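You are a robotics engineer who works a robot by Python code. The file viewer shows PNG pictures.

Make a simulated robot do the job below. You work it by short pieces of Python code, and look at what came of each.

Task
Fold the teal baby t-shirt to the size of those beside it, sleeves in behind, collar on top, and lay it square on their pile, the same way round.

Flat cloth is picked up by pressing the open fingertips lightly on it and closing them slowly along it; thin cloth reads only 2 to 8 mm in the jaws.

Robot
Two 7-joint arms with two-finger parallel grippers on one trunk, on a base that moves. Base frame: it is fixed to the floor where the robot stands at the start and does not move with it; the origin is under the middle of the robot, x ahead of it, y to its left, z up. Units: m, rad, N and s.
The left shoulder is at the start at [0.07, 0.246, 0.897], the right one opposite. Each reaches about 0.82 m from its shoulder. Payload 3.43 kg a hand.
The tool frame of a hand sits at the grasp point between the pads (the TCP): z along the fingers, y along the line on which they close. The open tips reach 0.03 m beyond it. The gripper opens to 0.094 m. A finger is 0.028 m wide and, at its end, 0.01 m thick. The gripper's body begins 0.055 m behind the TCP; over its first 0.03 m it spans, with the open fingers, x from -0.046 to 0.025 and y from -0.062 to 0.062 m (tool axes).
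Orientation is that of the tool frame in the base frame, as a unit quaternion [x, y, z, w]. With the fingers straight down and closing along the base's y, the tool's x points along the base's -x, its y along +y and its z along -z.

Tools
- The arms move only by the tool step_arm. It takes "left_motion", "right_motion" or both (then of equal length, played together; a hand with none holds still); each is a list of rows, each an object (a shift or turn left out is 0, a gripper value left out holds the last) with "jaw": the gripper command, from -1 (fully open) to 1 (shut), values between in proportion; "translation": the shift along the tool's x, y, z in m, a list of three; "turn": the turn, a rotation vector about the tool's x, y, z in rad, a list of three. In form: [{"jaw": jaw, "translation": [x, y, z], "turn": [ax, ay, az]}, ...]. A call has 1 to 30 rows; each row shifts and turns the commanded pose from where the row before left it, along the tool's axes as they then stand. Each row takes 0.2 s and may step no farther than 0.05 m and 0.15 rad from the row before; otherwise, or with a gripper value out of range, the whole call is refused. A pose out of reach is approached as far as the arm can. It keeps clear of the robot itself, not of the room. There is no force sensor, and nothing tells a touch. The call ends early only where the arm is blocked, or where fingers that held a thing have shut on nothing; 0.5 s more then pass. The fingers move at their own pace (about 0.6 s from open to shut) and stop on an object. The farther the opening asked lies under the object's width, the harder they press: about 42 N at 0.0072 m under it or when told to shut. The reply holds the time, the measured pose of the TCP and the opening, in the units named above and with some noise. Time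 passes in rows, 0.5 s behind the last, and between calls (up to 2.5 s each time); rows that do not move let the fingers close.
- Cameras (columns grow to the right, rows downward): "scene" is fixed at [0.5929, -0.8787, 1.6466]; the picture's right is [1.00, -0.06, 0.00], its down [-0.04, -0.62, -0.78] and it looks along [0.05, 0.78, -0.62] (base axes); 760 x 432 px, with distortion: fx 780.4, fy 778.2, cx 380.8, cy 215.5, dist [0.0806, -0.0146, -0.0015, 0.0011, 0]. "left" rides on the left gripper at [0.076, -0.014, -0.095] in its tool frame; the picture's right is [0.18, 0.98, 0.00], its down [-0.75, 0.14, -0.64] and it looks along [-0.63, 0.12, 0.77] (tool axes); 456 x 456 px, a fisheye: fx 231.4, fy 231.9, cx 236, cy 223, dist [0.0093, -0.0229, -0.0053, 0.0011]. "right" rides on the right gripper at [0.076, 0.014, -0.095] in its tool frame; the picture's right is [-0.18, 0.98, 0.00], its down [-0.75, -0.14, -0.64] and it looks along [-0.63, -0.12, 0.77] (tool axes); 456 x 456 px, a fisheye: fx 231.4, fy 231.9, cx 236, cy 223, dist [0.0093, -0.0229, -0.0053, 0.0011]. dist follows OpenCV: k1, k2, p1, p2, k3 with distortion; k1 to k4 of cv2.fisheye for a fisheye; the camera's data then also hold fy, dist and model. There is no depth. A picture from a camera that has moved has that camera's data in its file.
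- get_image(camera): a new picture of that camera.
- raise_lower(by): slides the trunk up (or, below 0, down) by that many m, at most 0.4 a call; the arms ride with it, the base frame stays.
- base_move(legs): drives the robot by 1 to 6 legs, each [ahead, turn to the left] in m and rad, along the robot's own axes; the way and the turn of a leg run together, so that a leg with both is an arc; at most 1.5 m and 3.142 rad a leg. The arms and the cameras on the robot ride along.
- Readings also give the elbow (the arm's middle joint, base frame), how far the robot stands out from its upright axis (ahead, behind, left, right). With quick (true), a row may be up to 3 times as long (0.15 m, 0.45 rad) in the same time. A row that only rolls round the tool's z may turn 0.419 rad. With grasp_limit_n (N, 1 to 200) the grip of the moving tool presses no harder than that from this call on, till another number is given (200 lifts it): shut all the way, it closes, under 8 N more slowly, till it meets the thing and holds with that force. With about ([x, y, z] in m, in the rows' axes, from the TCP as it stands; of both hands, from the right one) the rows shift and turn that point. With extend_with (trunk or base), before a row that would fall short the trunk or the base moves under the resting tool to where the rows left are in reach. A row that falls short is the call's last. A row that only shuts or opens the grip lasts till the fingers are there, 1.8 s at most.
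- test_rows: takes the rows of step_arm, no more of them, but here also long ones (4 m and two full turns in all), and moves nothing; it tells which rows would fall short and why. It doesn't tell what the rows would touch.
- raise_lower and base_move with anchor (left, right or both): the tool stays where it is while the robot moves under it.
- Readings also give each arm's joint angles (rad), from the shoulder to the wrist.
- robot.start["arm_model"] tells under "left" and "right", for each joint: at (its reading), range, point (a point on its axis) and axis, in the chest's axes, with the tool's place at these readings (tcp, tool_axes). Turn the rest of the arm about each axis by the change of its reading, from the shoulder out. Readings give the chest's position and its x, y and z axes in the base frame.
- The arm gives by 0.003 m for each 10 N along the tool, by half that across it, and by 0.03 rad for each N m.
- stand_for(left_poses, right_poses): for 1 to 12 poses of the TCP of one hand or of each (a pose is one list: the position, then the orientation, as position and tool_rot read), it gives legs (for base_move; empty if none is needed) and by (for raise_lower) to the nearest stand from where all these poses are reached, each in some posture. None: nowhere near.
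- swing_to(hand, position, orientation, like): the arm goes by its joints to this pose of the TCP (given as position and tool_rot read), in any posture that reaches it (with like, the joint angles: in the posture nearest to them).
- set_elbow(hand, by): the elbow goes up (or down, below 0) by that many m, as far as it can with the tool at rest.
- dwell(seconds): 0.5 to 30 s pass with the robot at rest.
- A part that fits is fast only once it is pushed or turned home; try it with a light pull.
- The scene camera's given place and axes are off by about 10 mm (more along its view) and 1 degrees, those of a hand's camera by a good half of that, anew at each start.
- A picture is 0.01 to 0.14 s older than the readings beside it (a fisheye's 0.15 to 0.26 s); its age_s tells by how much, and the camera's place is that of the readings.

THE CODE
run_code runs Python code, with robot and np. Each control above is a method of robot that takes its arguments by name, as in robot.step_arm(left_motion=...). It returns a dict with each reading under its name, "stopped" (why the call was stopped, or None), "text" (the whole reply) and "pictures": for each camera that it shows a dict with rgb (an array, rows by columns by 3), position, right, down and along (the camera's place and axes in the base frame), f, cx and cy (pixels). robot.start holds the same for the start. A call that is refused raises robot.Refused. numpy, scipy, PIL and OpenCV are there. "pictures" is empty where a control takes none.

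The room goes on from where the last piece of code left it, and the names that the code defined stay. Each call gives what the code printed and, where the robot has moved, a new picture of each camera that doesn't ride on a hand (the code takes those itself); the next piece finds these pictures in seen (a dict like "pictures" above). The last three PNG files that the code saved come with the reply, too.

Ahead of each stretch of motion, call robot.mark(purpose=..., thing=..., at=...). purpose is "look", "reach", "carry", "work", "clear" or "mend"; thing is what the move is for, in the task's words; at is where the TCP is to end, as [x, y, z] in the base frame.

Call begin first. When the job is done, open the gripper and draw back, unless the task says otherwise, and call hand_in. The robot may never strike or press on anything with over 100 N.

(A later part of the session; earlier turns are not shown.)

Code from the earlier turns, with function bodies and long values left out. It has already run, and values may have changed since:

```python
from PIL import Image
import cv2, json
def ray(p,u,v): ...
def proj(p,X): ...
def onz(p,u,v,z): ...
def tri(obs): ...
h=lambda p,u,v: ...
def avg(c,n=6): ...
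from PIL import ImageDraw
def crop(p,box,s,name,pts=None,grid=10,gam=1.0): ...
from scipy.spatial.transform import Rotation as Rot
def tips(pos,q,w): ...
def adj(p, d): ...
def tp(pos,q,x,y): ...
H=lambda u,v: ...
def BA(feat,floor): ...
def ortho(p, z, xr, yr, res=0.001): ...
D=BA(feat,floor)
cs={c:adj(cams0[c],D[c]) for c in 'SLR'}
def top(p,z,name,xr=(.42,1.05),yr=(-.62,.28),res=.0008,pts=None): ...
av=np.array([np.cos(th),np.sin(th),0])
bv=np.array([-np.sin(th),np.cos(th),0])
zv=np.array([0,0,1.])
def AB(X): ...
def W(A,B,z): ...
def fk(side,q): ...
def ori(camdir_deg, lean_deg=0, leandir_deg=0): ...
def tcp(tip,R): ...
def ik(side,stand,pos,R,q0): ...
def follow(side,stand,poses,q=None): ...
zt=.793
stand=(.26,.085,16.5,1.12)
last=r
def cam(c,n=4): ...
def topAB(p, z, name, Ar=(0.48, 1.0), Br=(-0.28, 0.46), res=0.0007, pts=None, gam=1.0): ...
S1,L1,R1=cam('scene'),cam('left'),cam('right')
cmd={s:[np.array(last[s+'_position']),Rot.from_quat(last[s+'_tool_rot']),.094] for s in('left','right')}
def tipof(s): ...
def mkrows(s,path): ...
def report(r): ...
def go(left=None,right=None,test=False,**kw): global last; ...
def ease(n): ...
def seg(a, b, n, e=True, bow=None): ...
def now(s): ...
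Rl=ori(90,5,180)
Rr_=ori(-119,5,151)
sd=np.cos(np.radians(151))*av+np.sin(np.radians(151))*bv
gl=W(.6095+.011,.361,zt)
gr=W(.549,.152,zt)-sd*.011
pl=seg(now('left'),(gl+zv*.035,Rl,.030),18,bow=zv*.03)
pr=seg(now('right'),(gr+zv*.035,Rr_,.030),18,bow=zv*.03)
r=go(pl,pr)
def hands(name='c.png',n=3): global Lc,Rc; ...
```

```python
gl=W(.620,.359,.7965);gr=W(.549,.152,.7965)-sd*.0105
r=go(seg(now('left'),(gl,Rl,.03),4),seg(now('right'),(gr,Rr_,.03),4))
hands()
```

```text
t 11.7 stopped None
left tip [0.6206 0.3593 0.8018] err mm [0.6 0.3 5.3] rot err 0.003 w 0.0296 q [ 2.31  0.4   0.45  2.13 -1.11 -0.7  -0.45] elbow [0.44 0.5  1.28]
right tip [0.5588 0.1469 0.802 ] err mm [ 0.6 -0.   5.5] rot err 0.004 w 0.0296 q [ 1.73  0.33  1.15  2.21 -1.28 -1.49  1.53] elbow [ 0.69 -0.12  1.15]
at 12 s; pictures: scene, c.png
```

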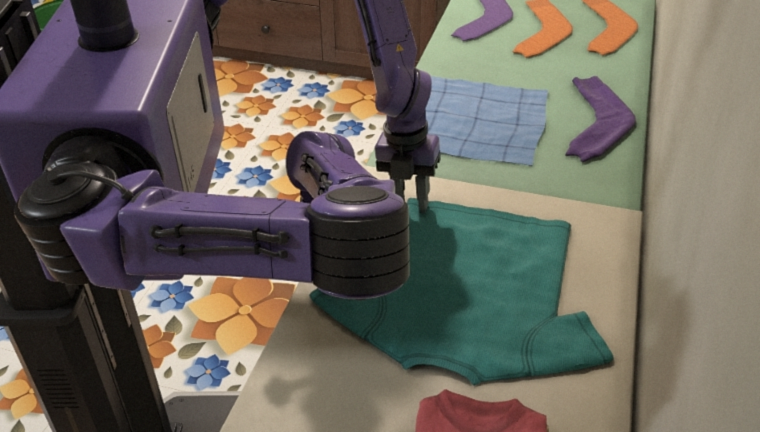

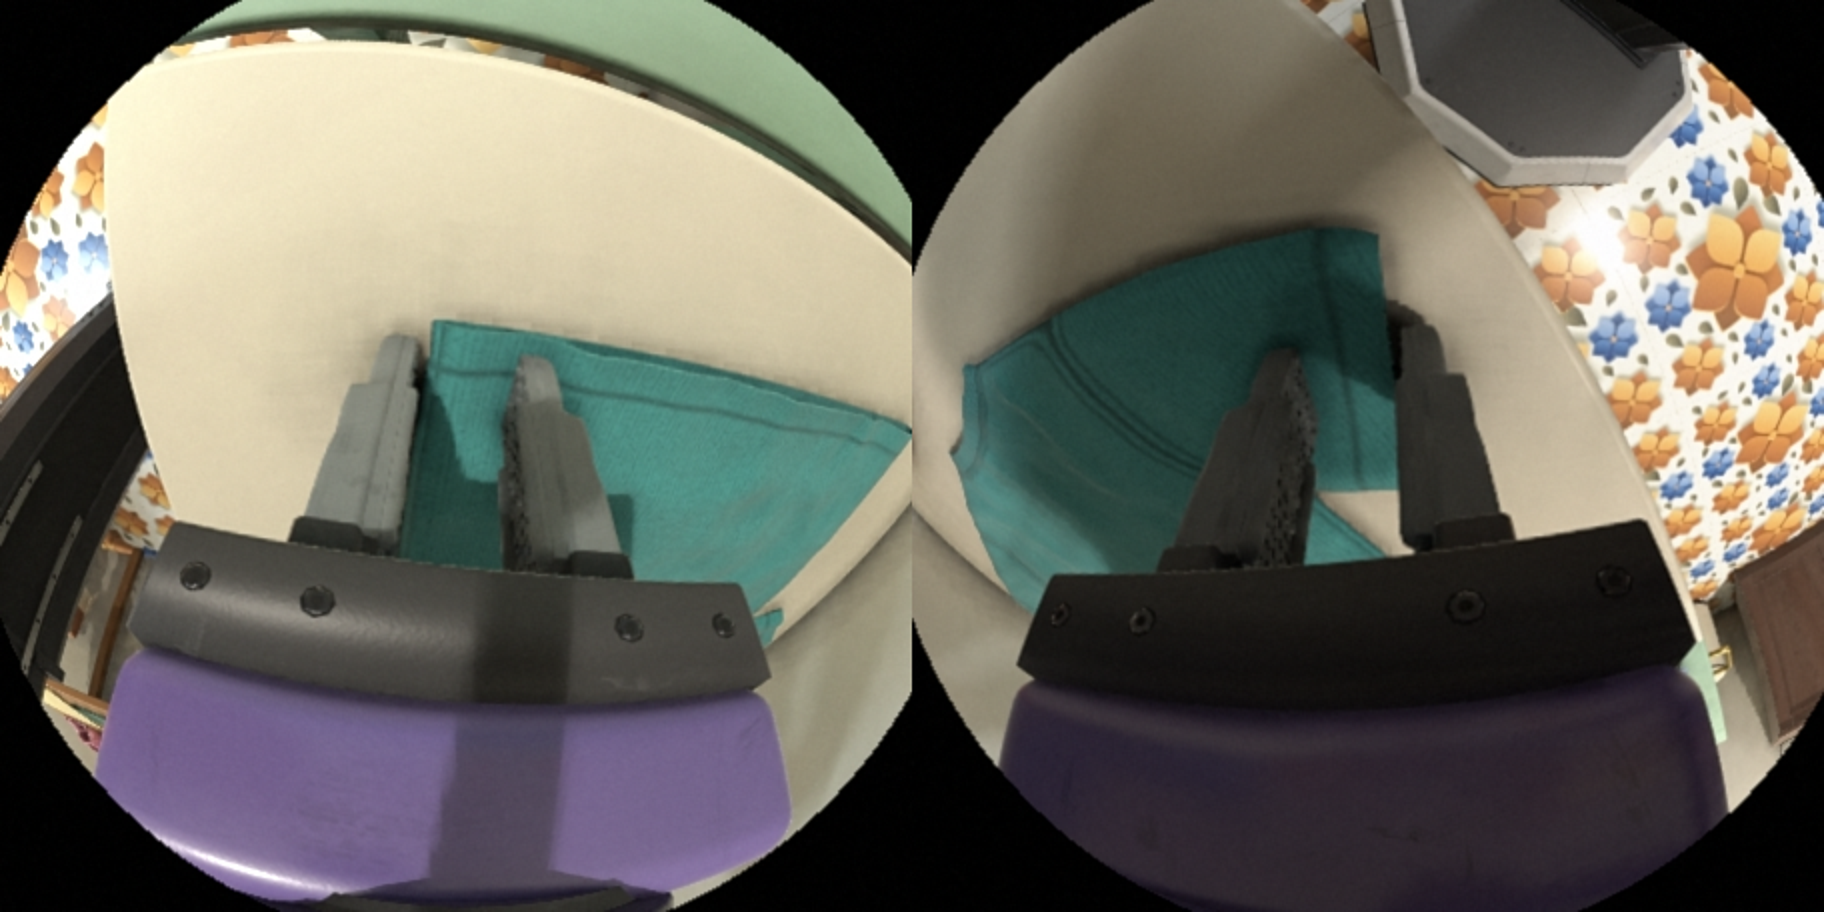

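```python
zt=.800
gl[2]=gr[2]=.7995
r=go(seg(now('left'),(gl,Rl,.026),1),seg(now('right'),(gr,Rr_,.026),1))
```

```text
t 12.4 stopped None
left tip [0.6188 0.3592 0.8016] err mm [-1.2  0.2  2.1] rot err 0.012 w 0.0258 q [ 2.31  0.4   0.45  2.13 -1.1  -0.7  -0.45] elbow [0.44 0.5  1.28]
right tip [0.5576 0.1474 0.8019] err mm [-0.6  0.5  2.4] rot err 0.005 w 0.0254 q [ 1.74  0.33  1.15  2.21 -1.27 -1.49  1.53] elbow [ 0.69 -0.12  1.15]
at 12 s; pictures: scene
```

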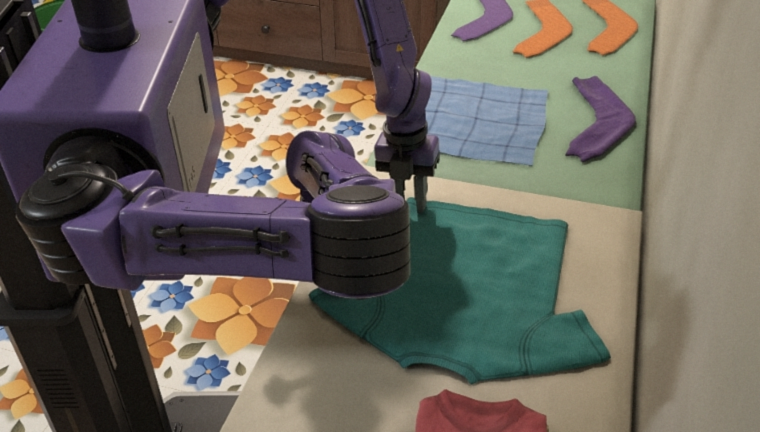

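```python
ws=[.022,.018,.014,.009,.004,0,0]
r=go([(gl,Rl,w) for w in ws],[(gr,Rr_,w) for w in ws])
hands()
```

```text
t 19.9 stopped None
left tip [0.6205 0.3582 0.8017] err mm [ 0.5 -0.8  2.2] rot err 0.003 w 0.0027 q [ 2.31  0.4   0.45  2.14 -1.12 -0.69 -0.44] elbow [0.44 0.5  1.28]
right tip [0.5588 0.1469 0.8017] err mm [0.6 0.  2.2] rot err 0.001 w 0.0042 q [ 1.74  0.32  1.14  2.21 -1.28 -1.49  1.53] elbow [ 0.69 -0.12  1.15]
at 20 s; pictures: scene, c.png
```

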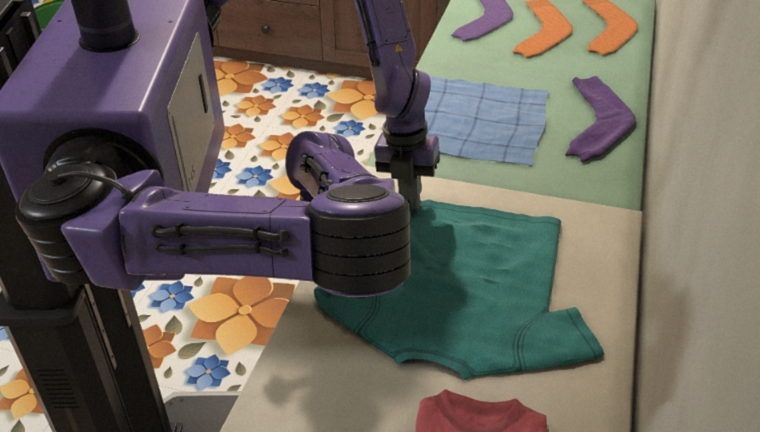

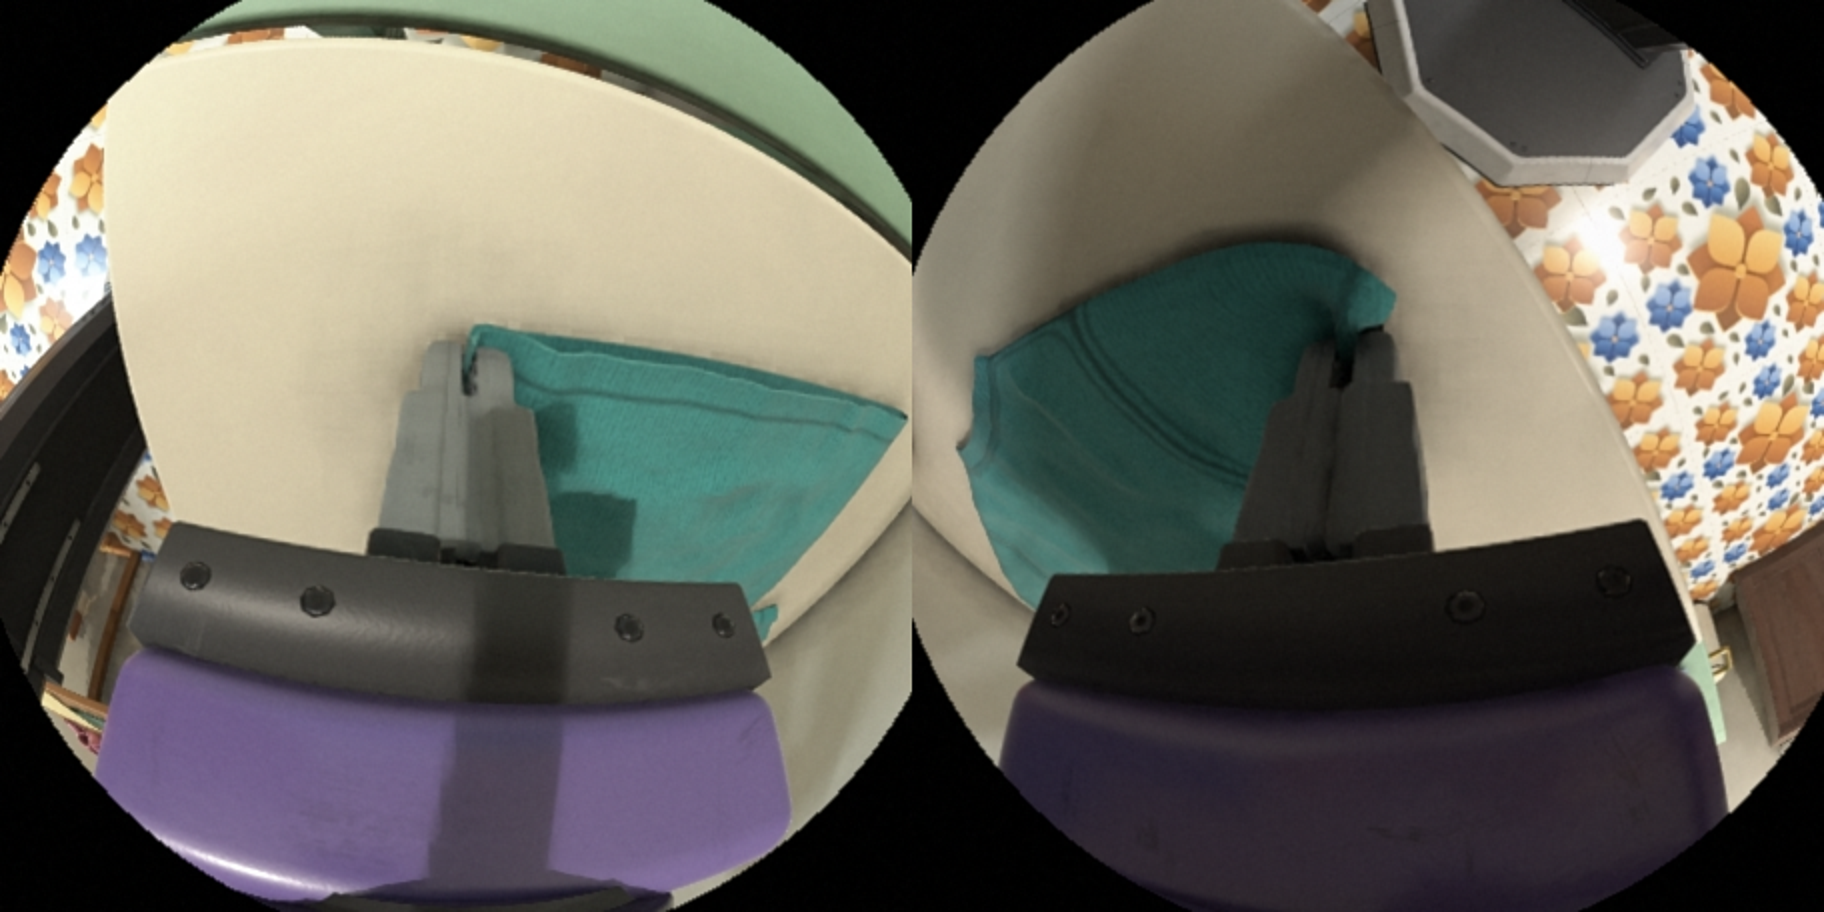

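```python
S2=cam('scene')
topAB(S2,.803,'a.png',Ar=(.48,1.0),Br=(-.05,.46),res=.0005,gam=.8)
topAB(Lc,.803,'b.png',Ar=(.55,.92),Br=(.1,.42),res=.0005,gam=.8)
crop(Lc,(190,140,300,220),8,'c.png',gam=.7)
```

```text
at 20 s; pictures: a.png, b.png, c.png
```

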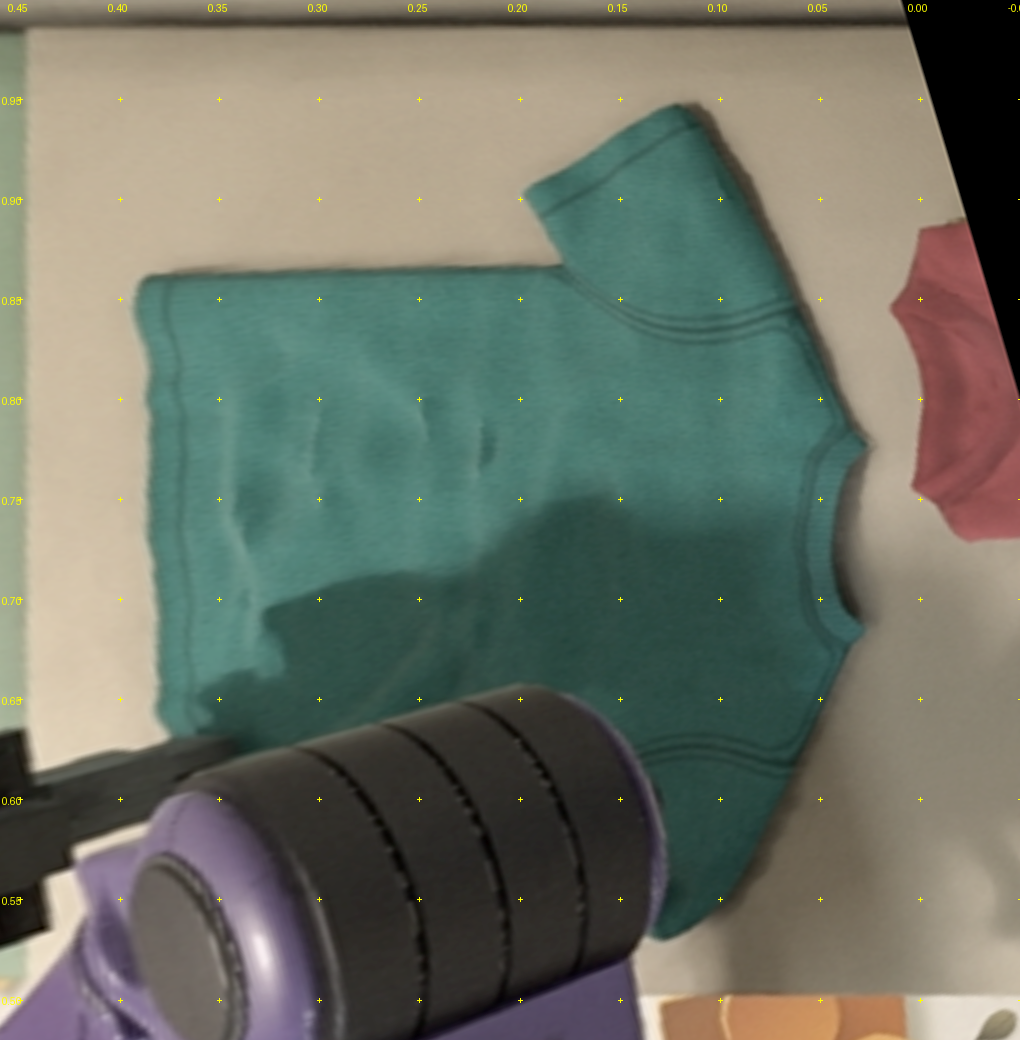

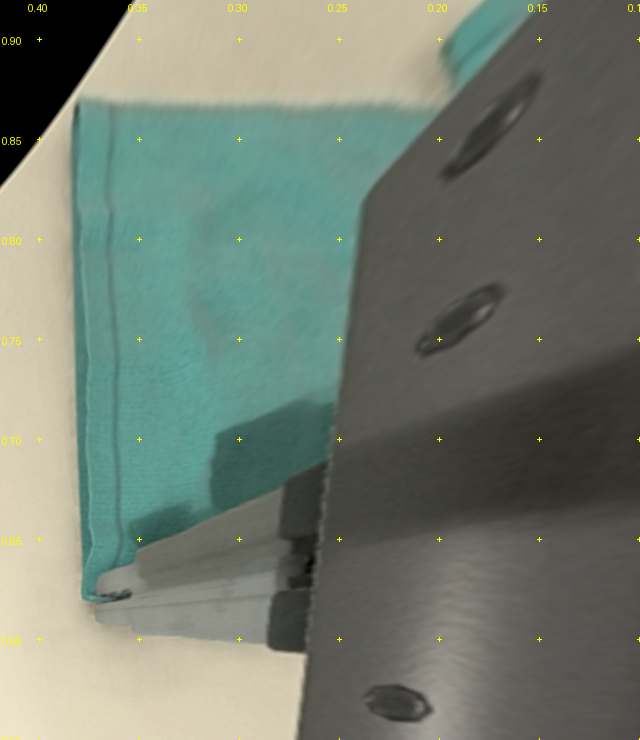

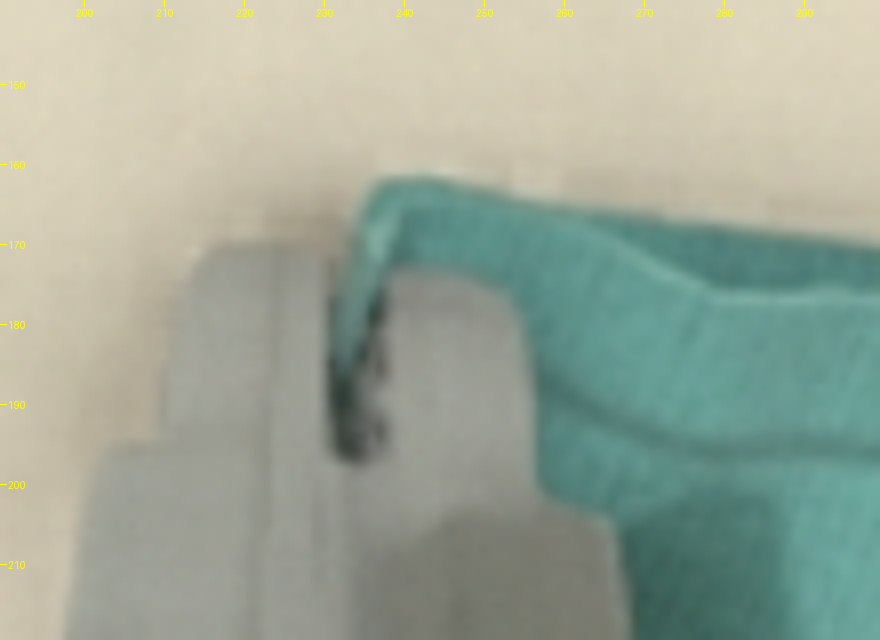

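```python
def arc(Af,A0,A1,B0,B1,z0,z1,k,n,orif,w=0):
    out=[];r0=abs(A0-Af);r1=abs(A1-Af);sg=np.sign(Af-A0)
    for t in ease(n):
        ph=np.pi*t;r_=r0+(r1-r0)*t
        out.append((W(Af-sg*r_*np.cos(ph),B0+(B1-B0)*t,z0+(z1-z0)*t+k*r_*np.sin(ph)),orif(t),w))
    return out
def slerp(Ra,Rb): 
    dv=(Rb*Ra.inv()).as_rotvec();return lambda t:Rot.from_rotvec(dv*t)*Ra
Ac=.729-.02;Af=Ac-.073
pl=[(W(.619,.359,.804),Rl,0),(W(.610,.359,.806),Rl,0),(W(.602,.359,.808),Rl,0)]
pr=[(W(.557,.147,.804),Rr_,0),(W(.548,.147,.807),Rr_,0),(W(.540,.147,.812),Rr_,0)]
Rl2=ori(90,35,0);Rr2=ori(-61,35,29)
pl+=arc(Af,.6005,Ac-.046,.359,.359,.808,.816,.6,16,slerp(Rl,Rl2))
pr+=arc(Af,.539,Ac+.016,.147,.147,.812,.818,.78,16,slerp(Rr_,Rr2))
r=go(pl,pr,test=True)
```

```text
max step 0.025963774621996095 0.10125221425067549 [19, 19]
every row is in reach
at 20 s; pictures: scene
```

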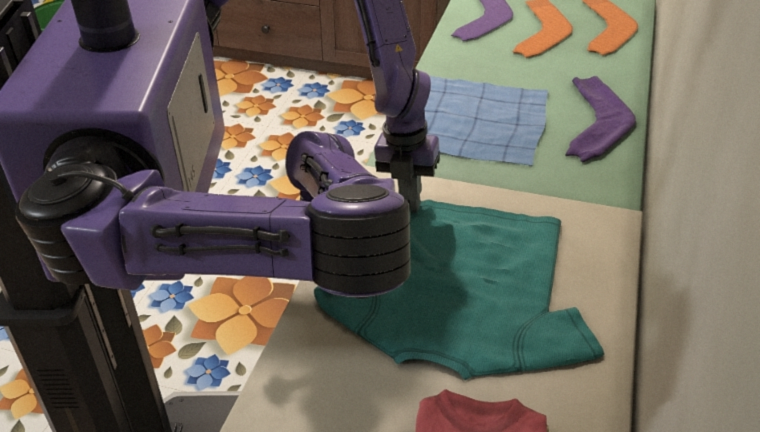

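```python
robot.mark(purpose='work',thing='teal baby t-shirt: fold the near side and sleeve in',at=tcp(pr[-1][0],pr[-1][1]).tolist())
r=go(pl,pr)
hands();S2=cam('scene')
topAB(S2,.805,'a.png',Ar=(.48,1.0),Br=(-.05,.46),res=.0005,gam=.8)
```

```text
t 24.3 stopped None
left tip [0.6639 0.3584 0.8158] err mm [ 0.9 -0.6 -0.2] rot err 0.003 w 0.0025 q [ 1.89  0.15  0.62  1.25 -0.05 -1.8  -0.69] elbow [0.52 0.45 1.18]
right tip [0.7258 0.1465 0.8174] err mm [ 0.8 -0.5 -0.6] rot err 0.004 w 0.0038 q [ 1.47  0.2   1.36  1.08 -0.35 -2.28 -0.08] elbow [ 0.68 -0.08  1.08]
at 25 s; pictures: scene, c.png, a.png
```

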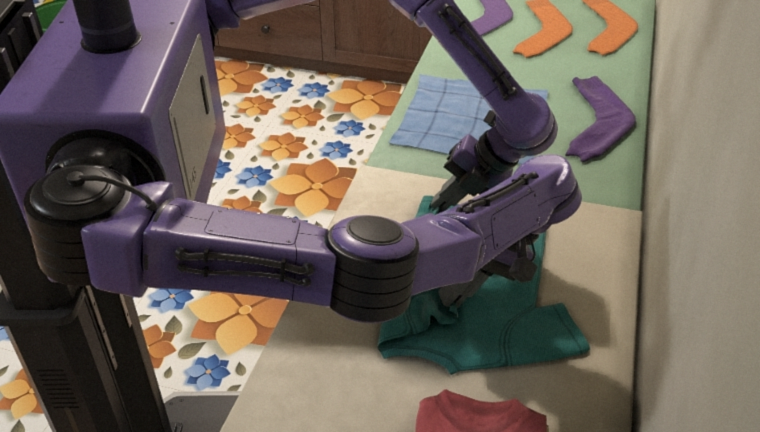

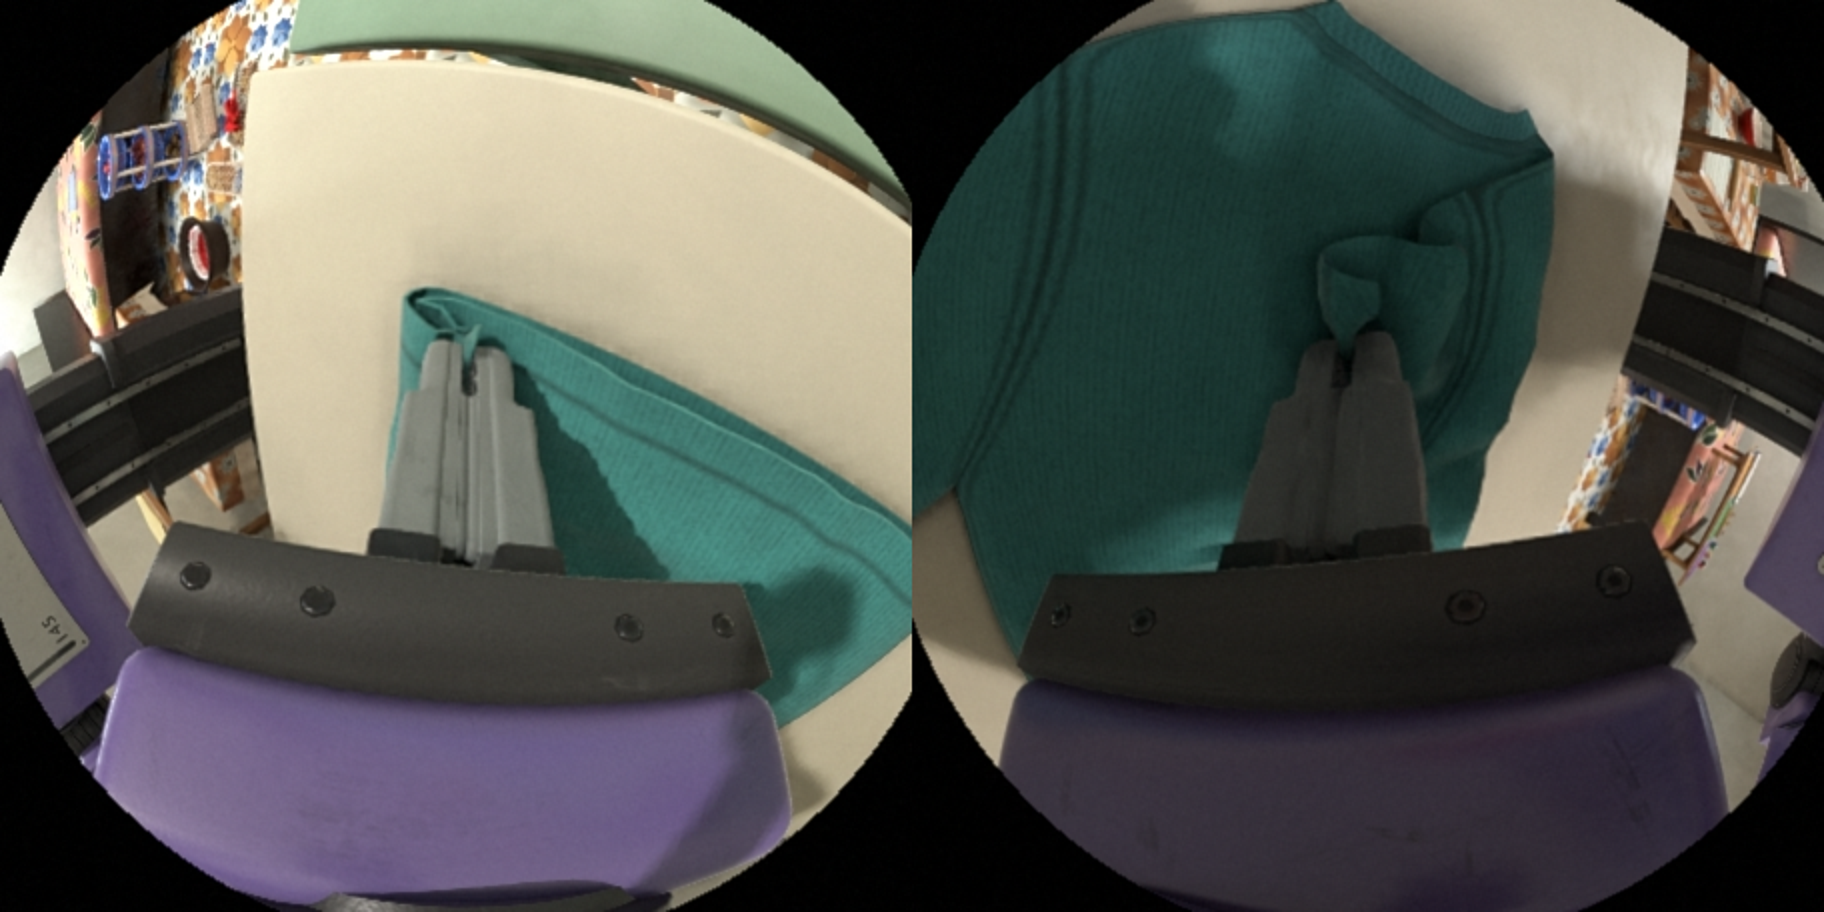

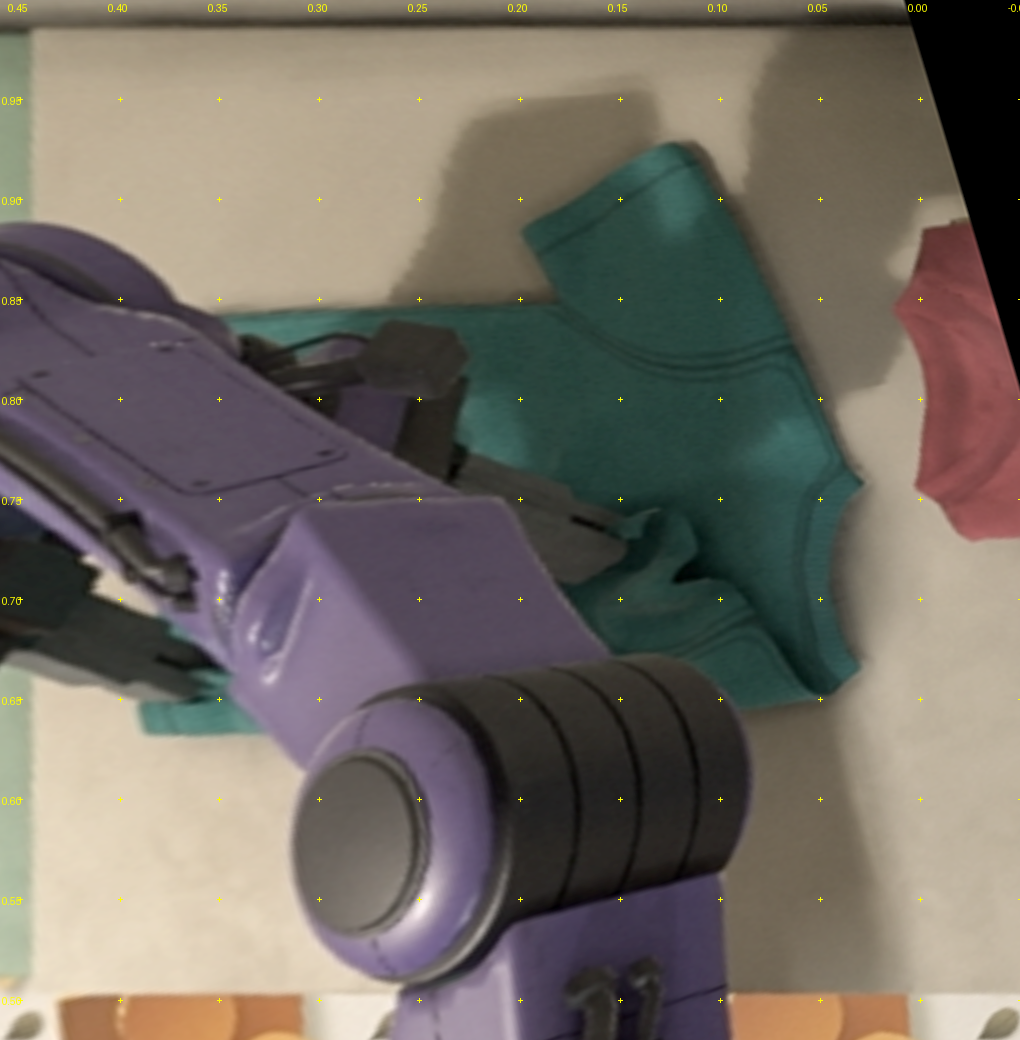

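```python
topAB(Rc,.808,'a.png',Ar=(.58,.9),Br=(0,.32),res=.0004,gam=.6)
topAB(Lc,.808,'b.png',Ar=(.58,.9),Br=(.12,.42),res=.0004,gam=.7)
crop(S2,(360,270,500,385),8,'c.png',gam=.6)
```

```text
at 25 s; pictures: a.png, b.png, c.png
```

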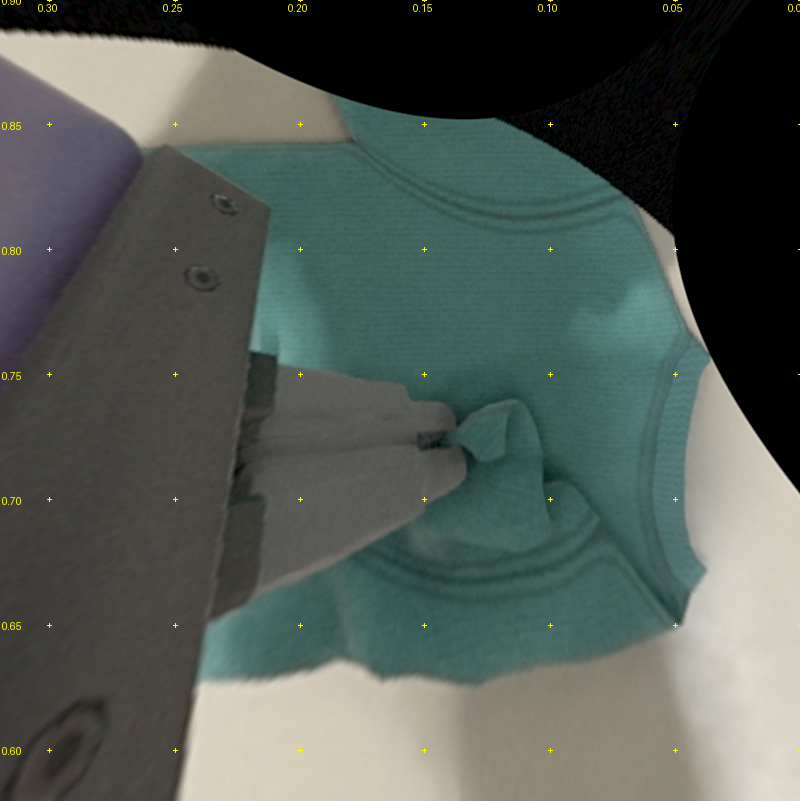

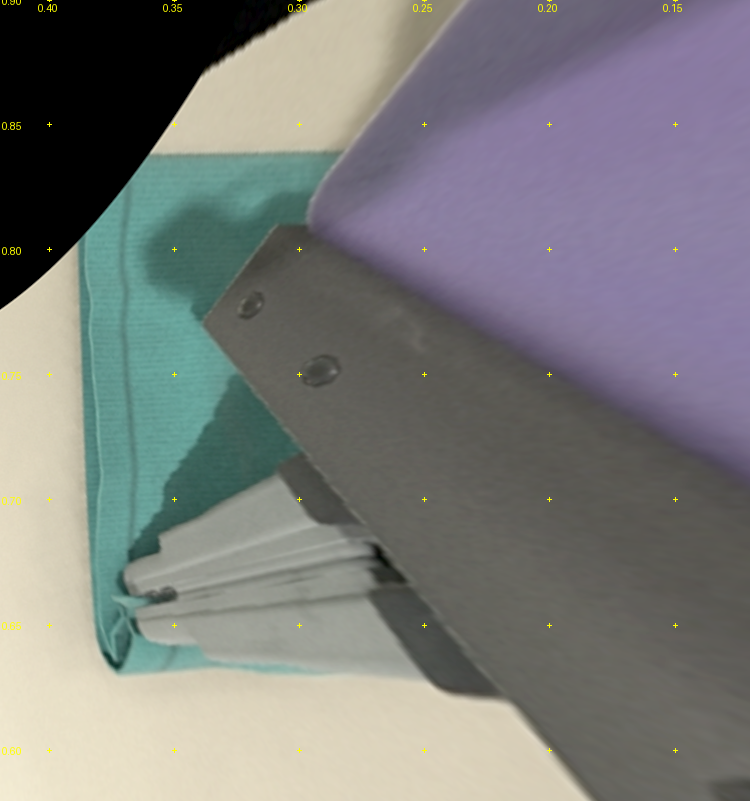

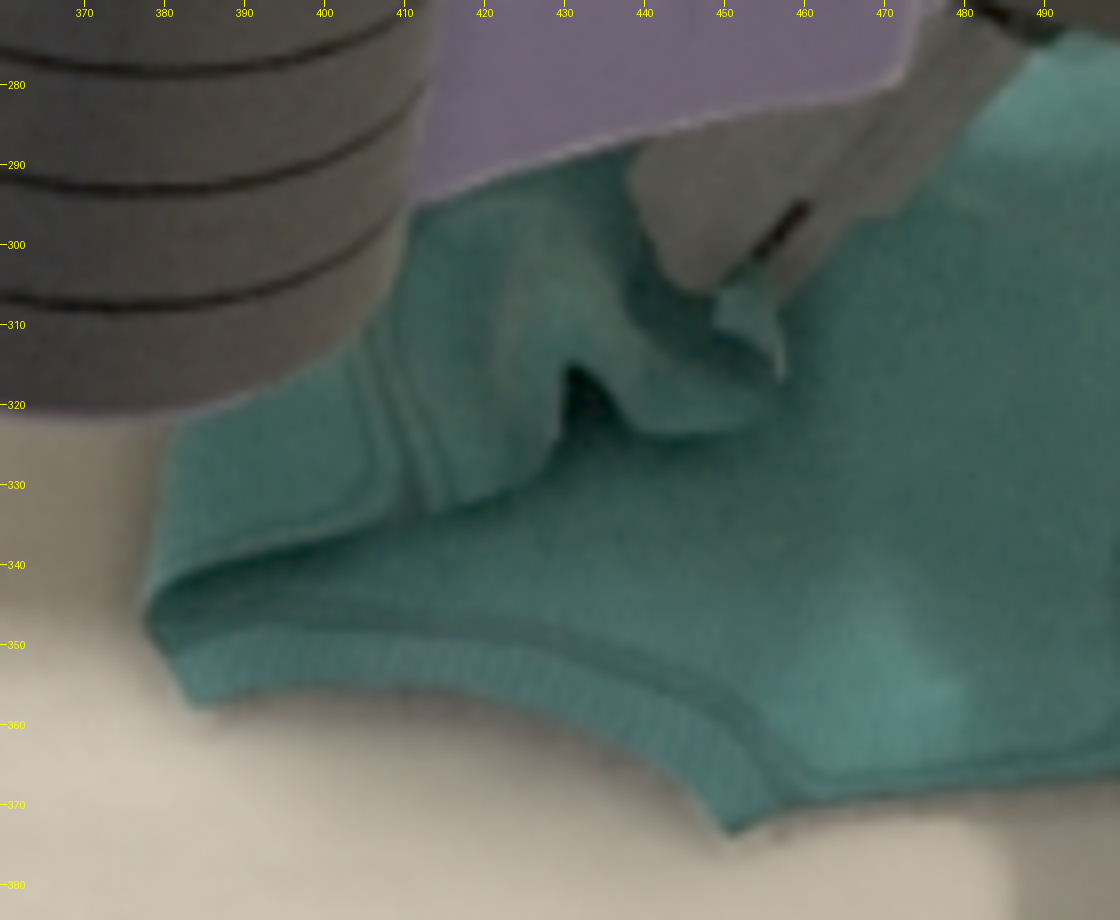

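```python
robot.mark(purpose='clear',thing='teal baby t-shirt: near side',at=W(.78,.18,.88).tolist())
pl=[(W(.6635,.359,.815),Rl2,0),(W(.664,.359,.8145),Rl2,0),(W(.665,.359,.816),Rl2,.012),(W(.667,.359,.820),Rl2,.022),(W(.675,.359,.823),Rl2,.024),(W(.69,.359,.826),Rl2,.026),(W(.71,.359,.835),Rl2,.028)]
pr=[(W(.731,.151,.818),Rr2,0),(W(.736,.155,.817),Rr2,0),(W(.737,.1555,.818),Rr2,.012),(W(.739,.157,.822),Rr2,.022),(W(.747,.161,.826),Rr2,.024),(W(.761,.168,.831),Rr2,.026),(W(.78,.175,.841),Rr2,.028)]
Rl3=ori(90,5,0);Rr3=ori(-61,5,29);fd=np.cos(np.radians(29))*av+np.sin(np.radians(29))*bv
gl=W(.843-.011,.362,.8);gr=W(.9055,.158,.8)-fd*.011
pl2=seg(pl[-1],(gl+zv*.035,Rl3,.031),8,bow=zv*.015);pr2=seg(pr[-1],(gr+zv*.035,Rr3,.031),8,bow=zv*.015)
r=go(pl+pl2,pr+pr2,test=True)
if 'every row' in r['text']:
    r=go(pl+pl2,pr+pr2)
    hands();S2=cam('scene')
    topAB(S2,.805,'a.png',Ar=(.55,1.0),Br=(-.05,.46),res=.0005,gam=.8)
```

```text
max step 0.022583179581272532 0.08629171176834963 [15, 15]
every row is in reach
t 29.0 stopped None
left tip [0.8331 0.3623 0.8346] err mm [ 1.1  0.3 -0.4] rot err 0.003 w 0.0294 q [ 1.83  0.02  0.64  0.84 -0.25 -1.47 -0.94] elbow [0.54 0.41 1.17]
right tip [0.8974 0.1527 0.8344] err mm [ 1.5  0.  -0.6] rot err 0.002 w 0.0317 q [ 1.52  0.2   1.43  0.81 -0.89 -1.83 -0.61] elbow [ 0.68 -0.08  1.1 ]
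at 29 s; pictures: scene, c.png, a.png
```

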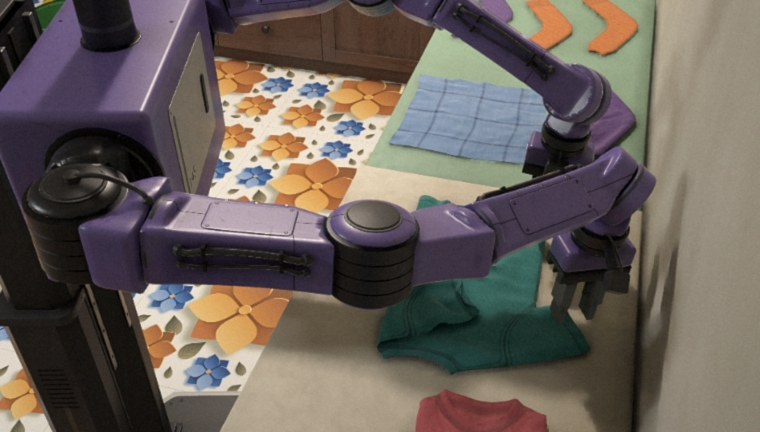

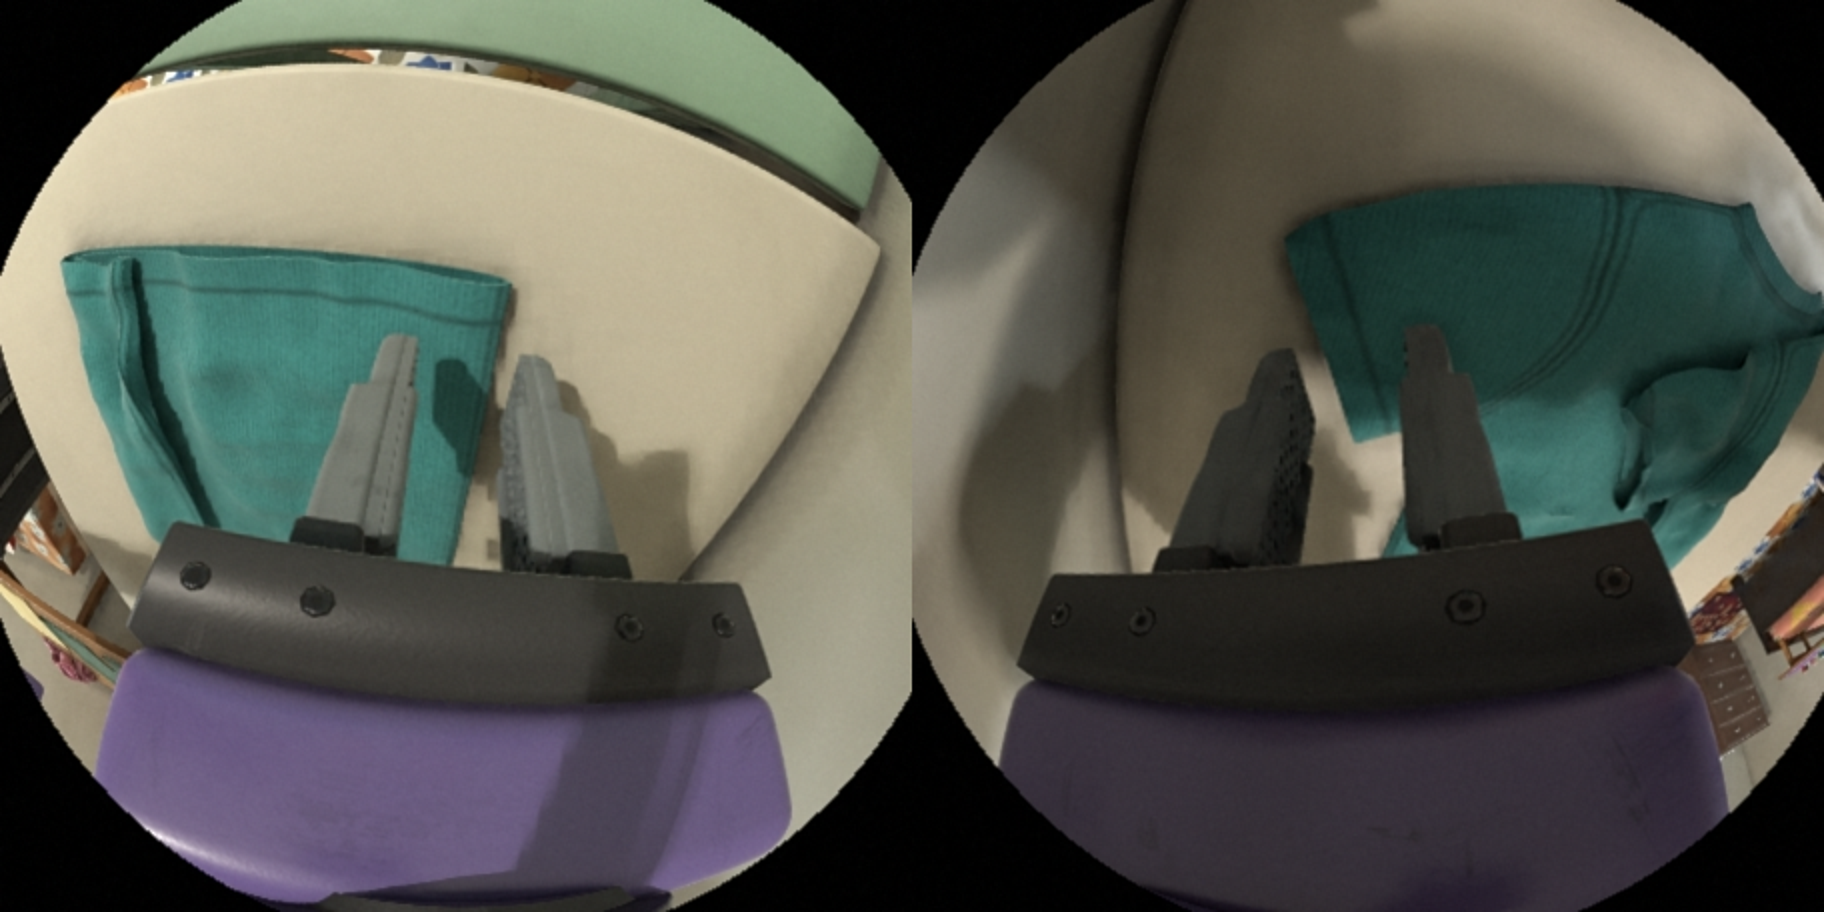

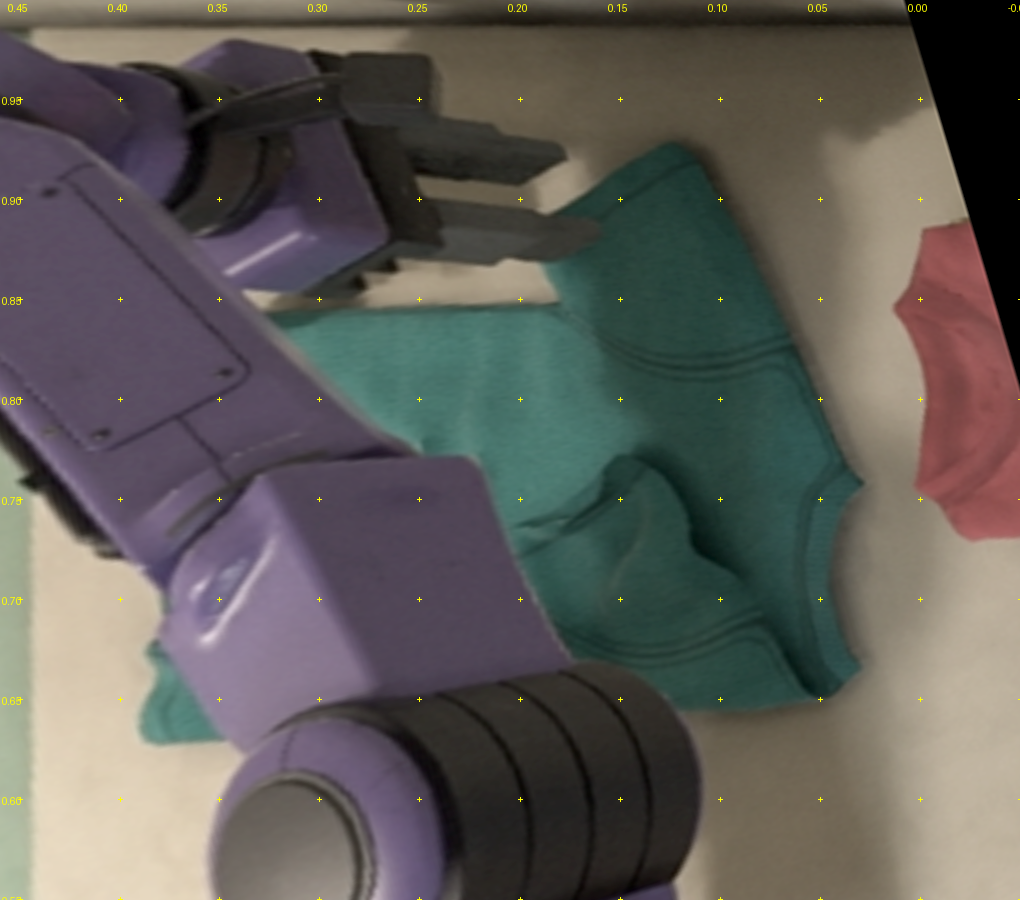

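```python
topAB(Rc,.805,'a.png',Ar=(.6,.97),Br=(0,.32),res=.0004,gam=.6)
topAB(Lc,.805,'b.png',Ar=(.6,.9),Br=(.12,.42),res=.0004,gam=.7)
crop(Lc,(20,110,140,280),6,'c.png',gam=.7)
```

```text
at 29 s; pictures: a.png, b.png, c.png
```

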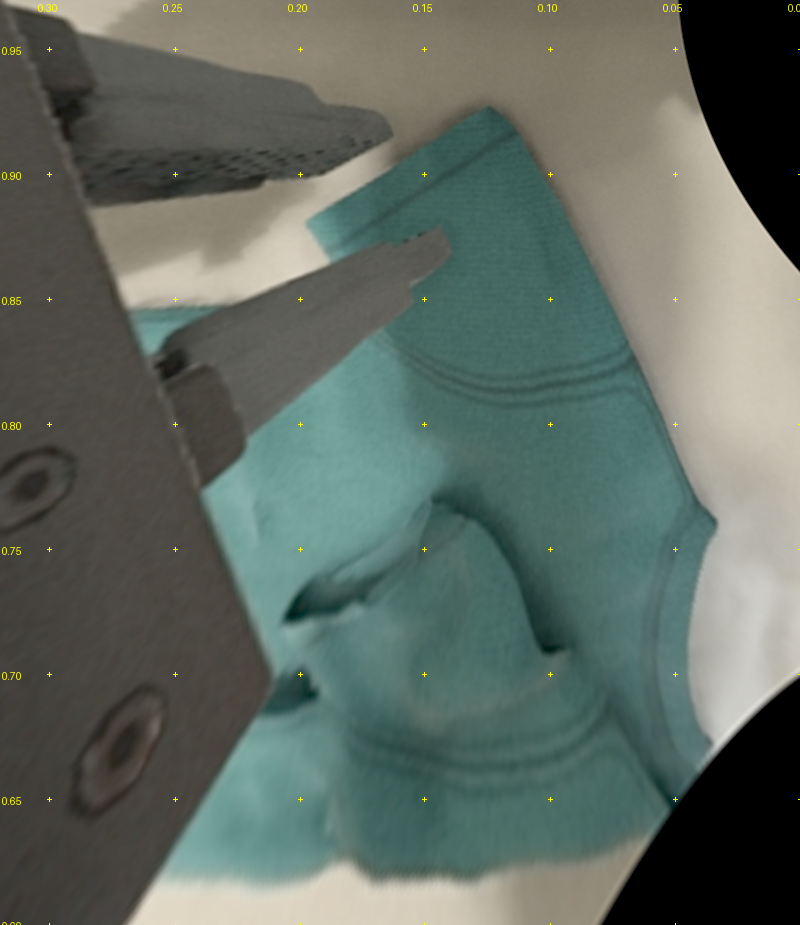

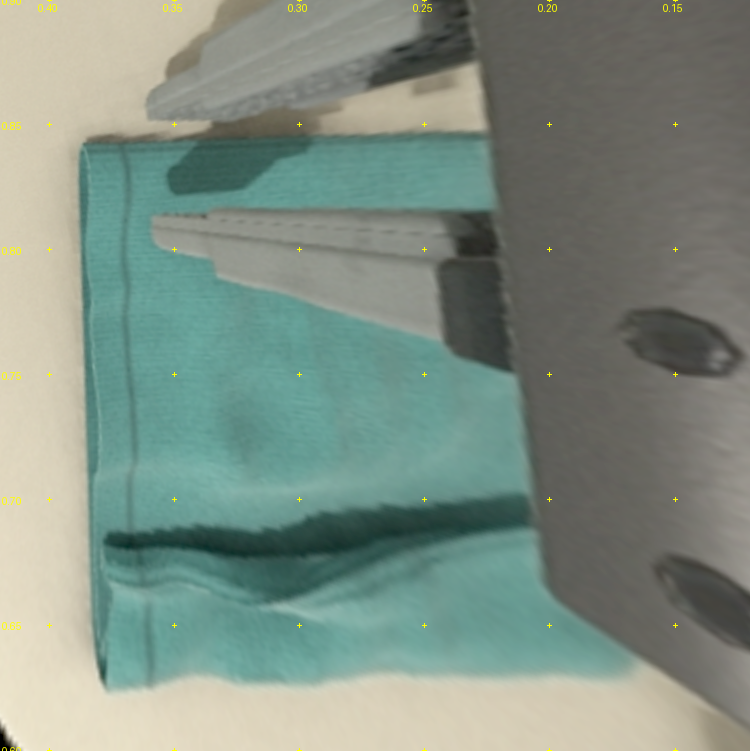

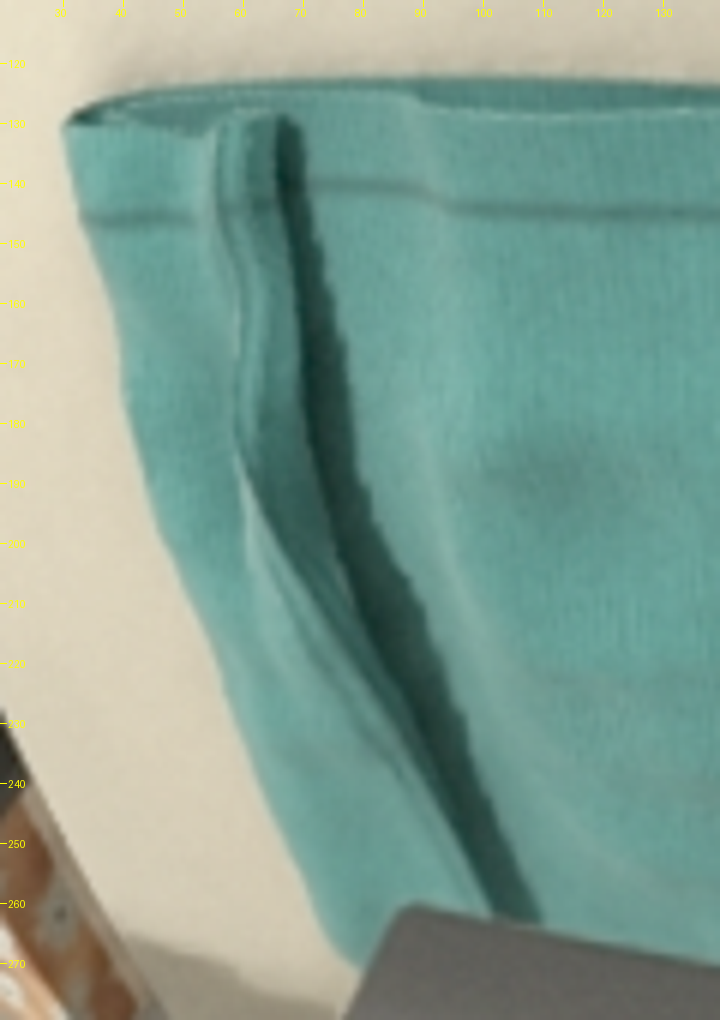

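```python
gl=W(.8425-.0115,.366,.7995);gr=W(.904,.1595,.7995)-fd*.0115
robot.mark(purpose='reach',thing='teal baby t-shirt: far hem corner and far sleeve',at=tcp(gr,Rr3).tolist())
def pinch(g,R,inward,w0,n=7,share=.5,wend=.003):
    out=[]
    for i in range(1,n+1):
        w=w0*(1-i/n);out.append((g+inward*share*(w0-max(w,wend)),R,w))
    return out
pl=seg(now('left'),(gl,Rl3,.031),5)+[(gl,Rl3,.031)]+pinch(gl,Rl3,-av,.031);pr=seg(now('right'),(gr,Rr3,.031),5)+[(gr,Rr3,.031)]+pinch(gr,Rr3,-fd,.031)
r=go(pl,pr)
hands();S2=cam('scene')
topAB(S2,.805,'a.png',Ar=(.55,1.0),Br=(-.05,.46),res=.0005,gam=.8)
topAB(Lc,.805,'b.png',Ar=(.6,.9),Br=(.12,.42),res=.0004,gam=.7)
```

```text
t 32.4 stopped None
left tip [0.8183 0.3654 0.8021] err mm [ 1.3 -0.6  2.6] rot err 0.006 w 0.0023 q [ 1.8   0.06  0.66  0.93 -0.34 -1.37 -0.94] elbow [0.54 0.42 1.16]
right tip [0.8828 0.1472 0.8018] err mm [1.1 0.1 2.3] rot err 0.007 w 0.0034 q [ 1.47  0.26  1.42  0.92 -0.97 -1.74 -0.59] elbow [ 0.69 -0.09  1.08]
at 32 s; pictures: scene, c.png, a.png, b.png
```

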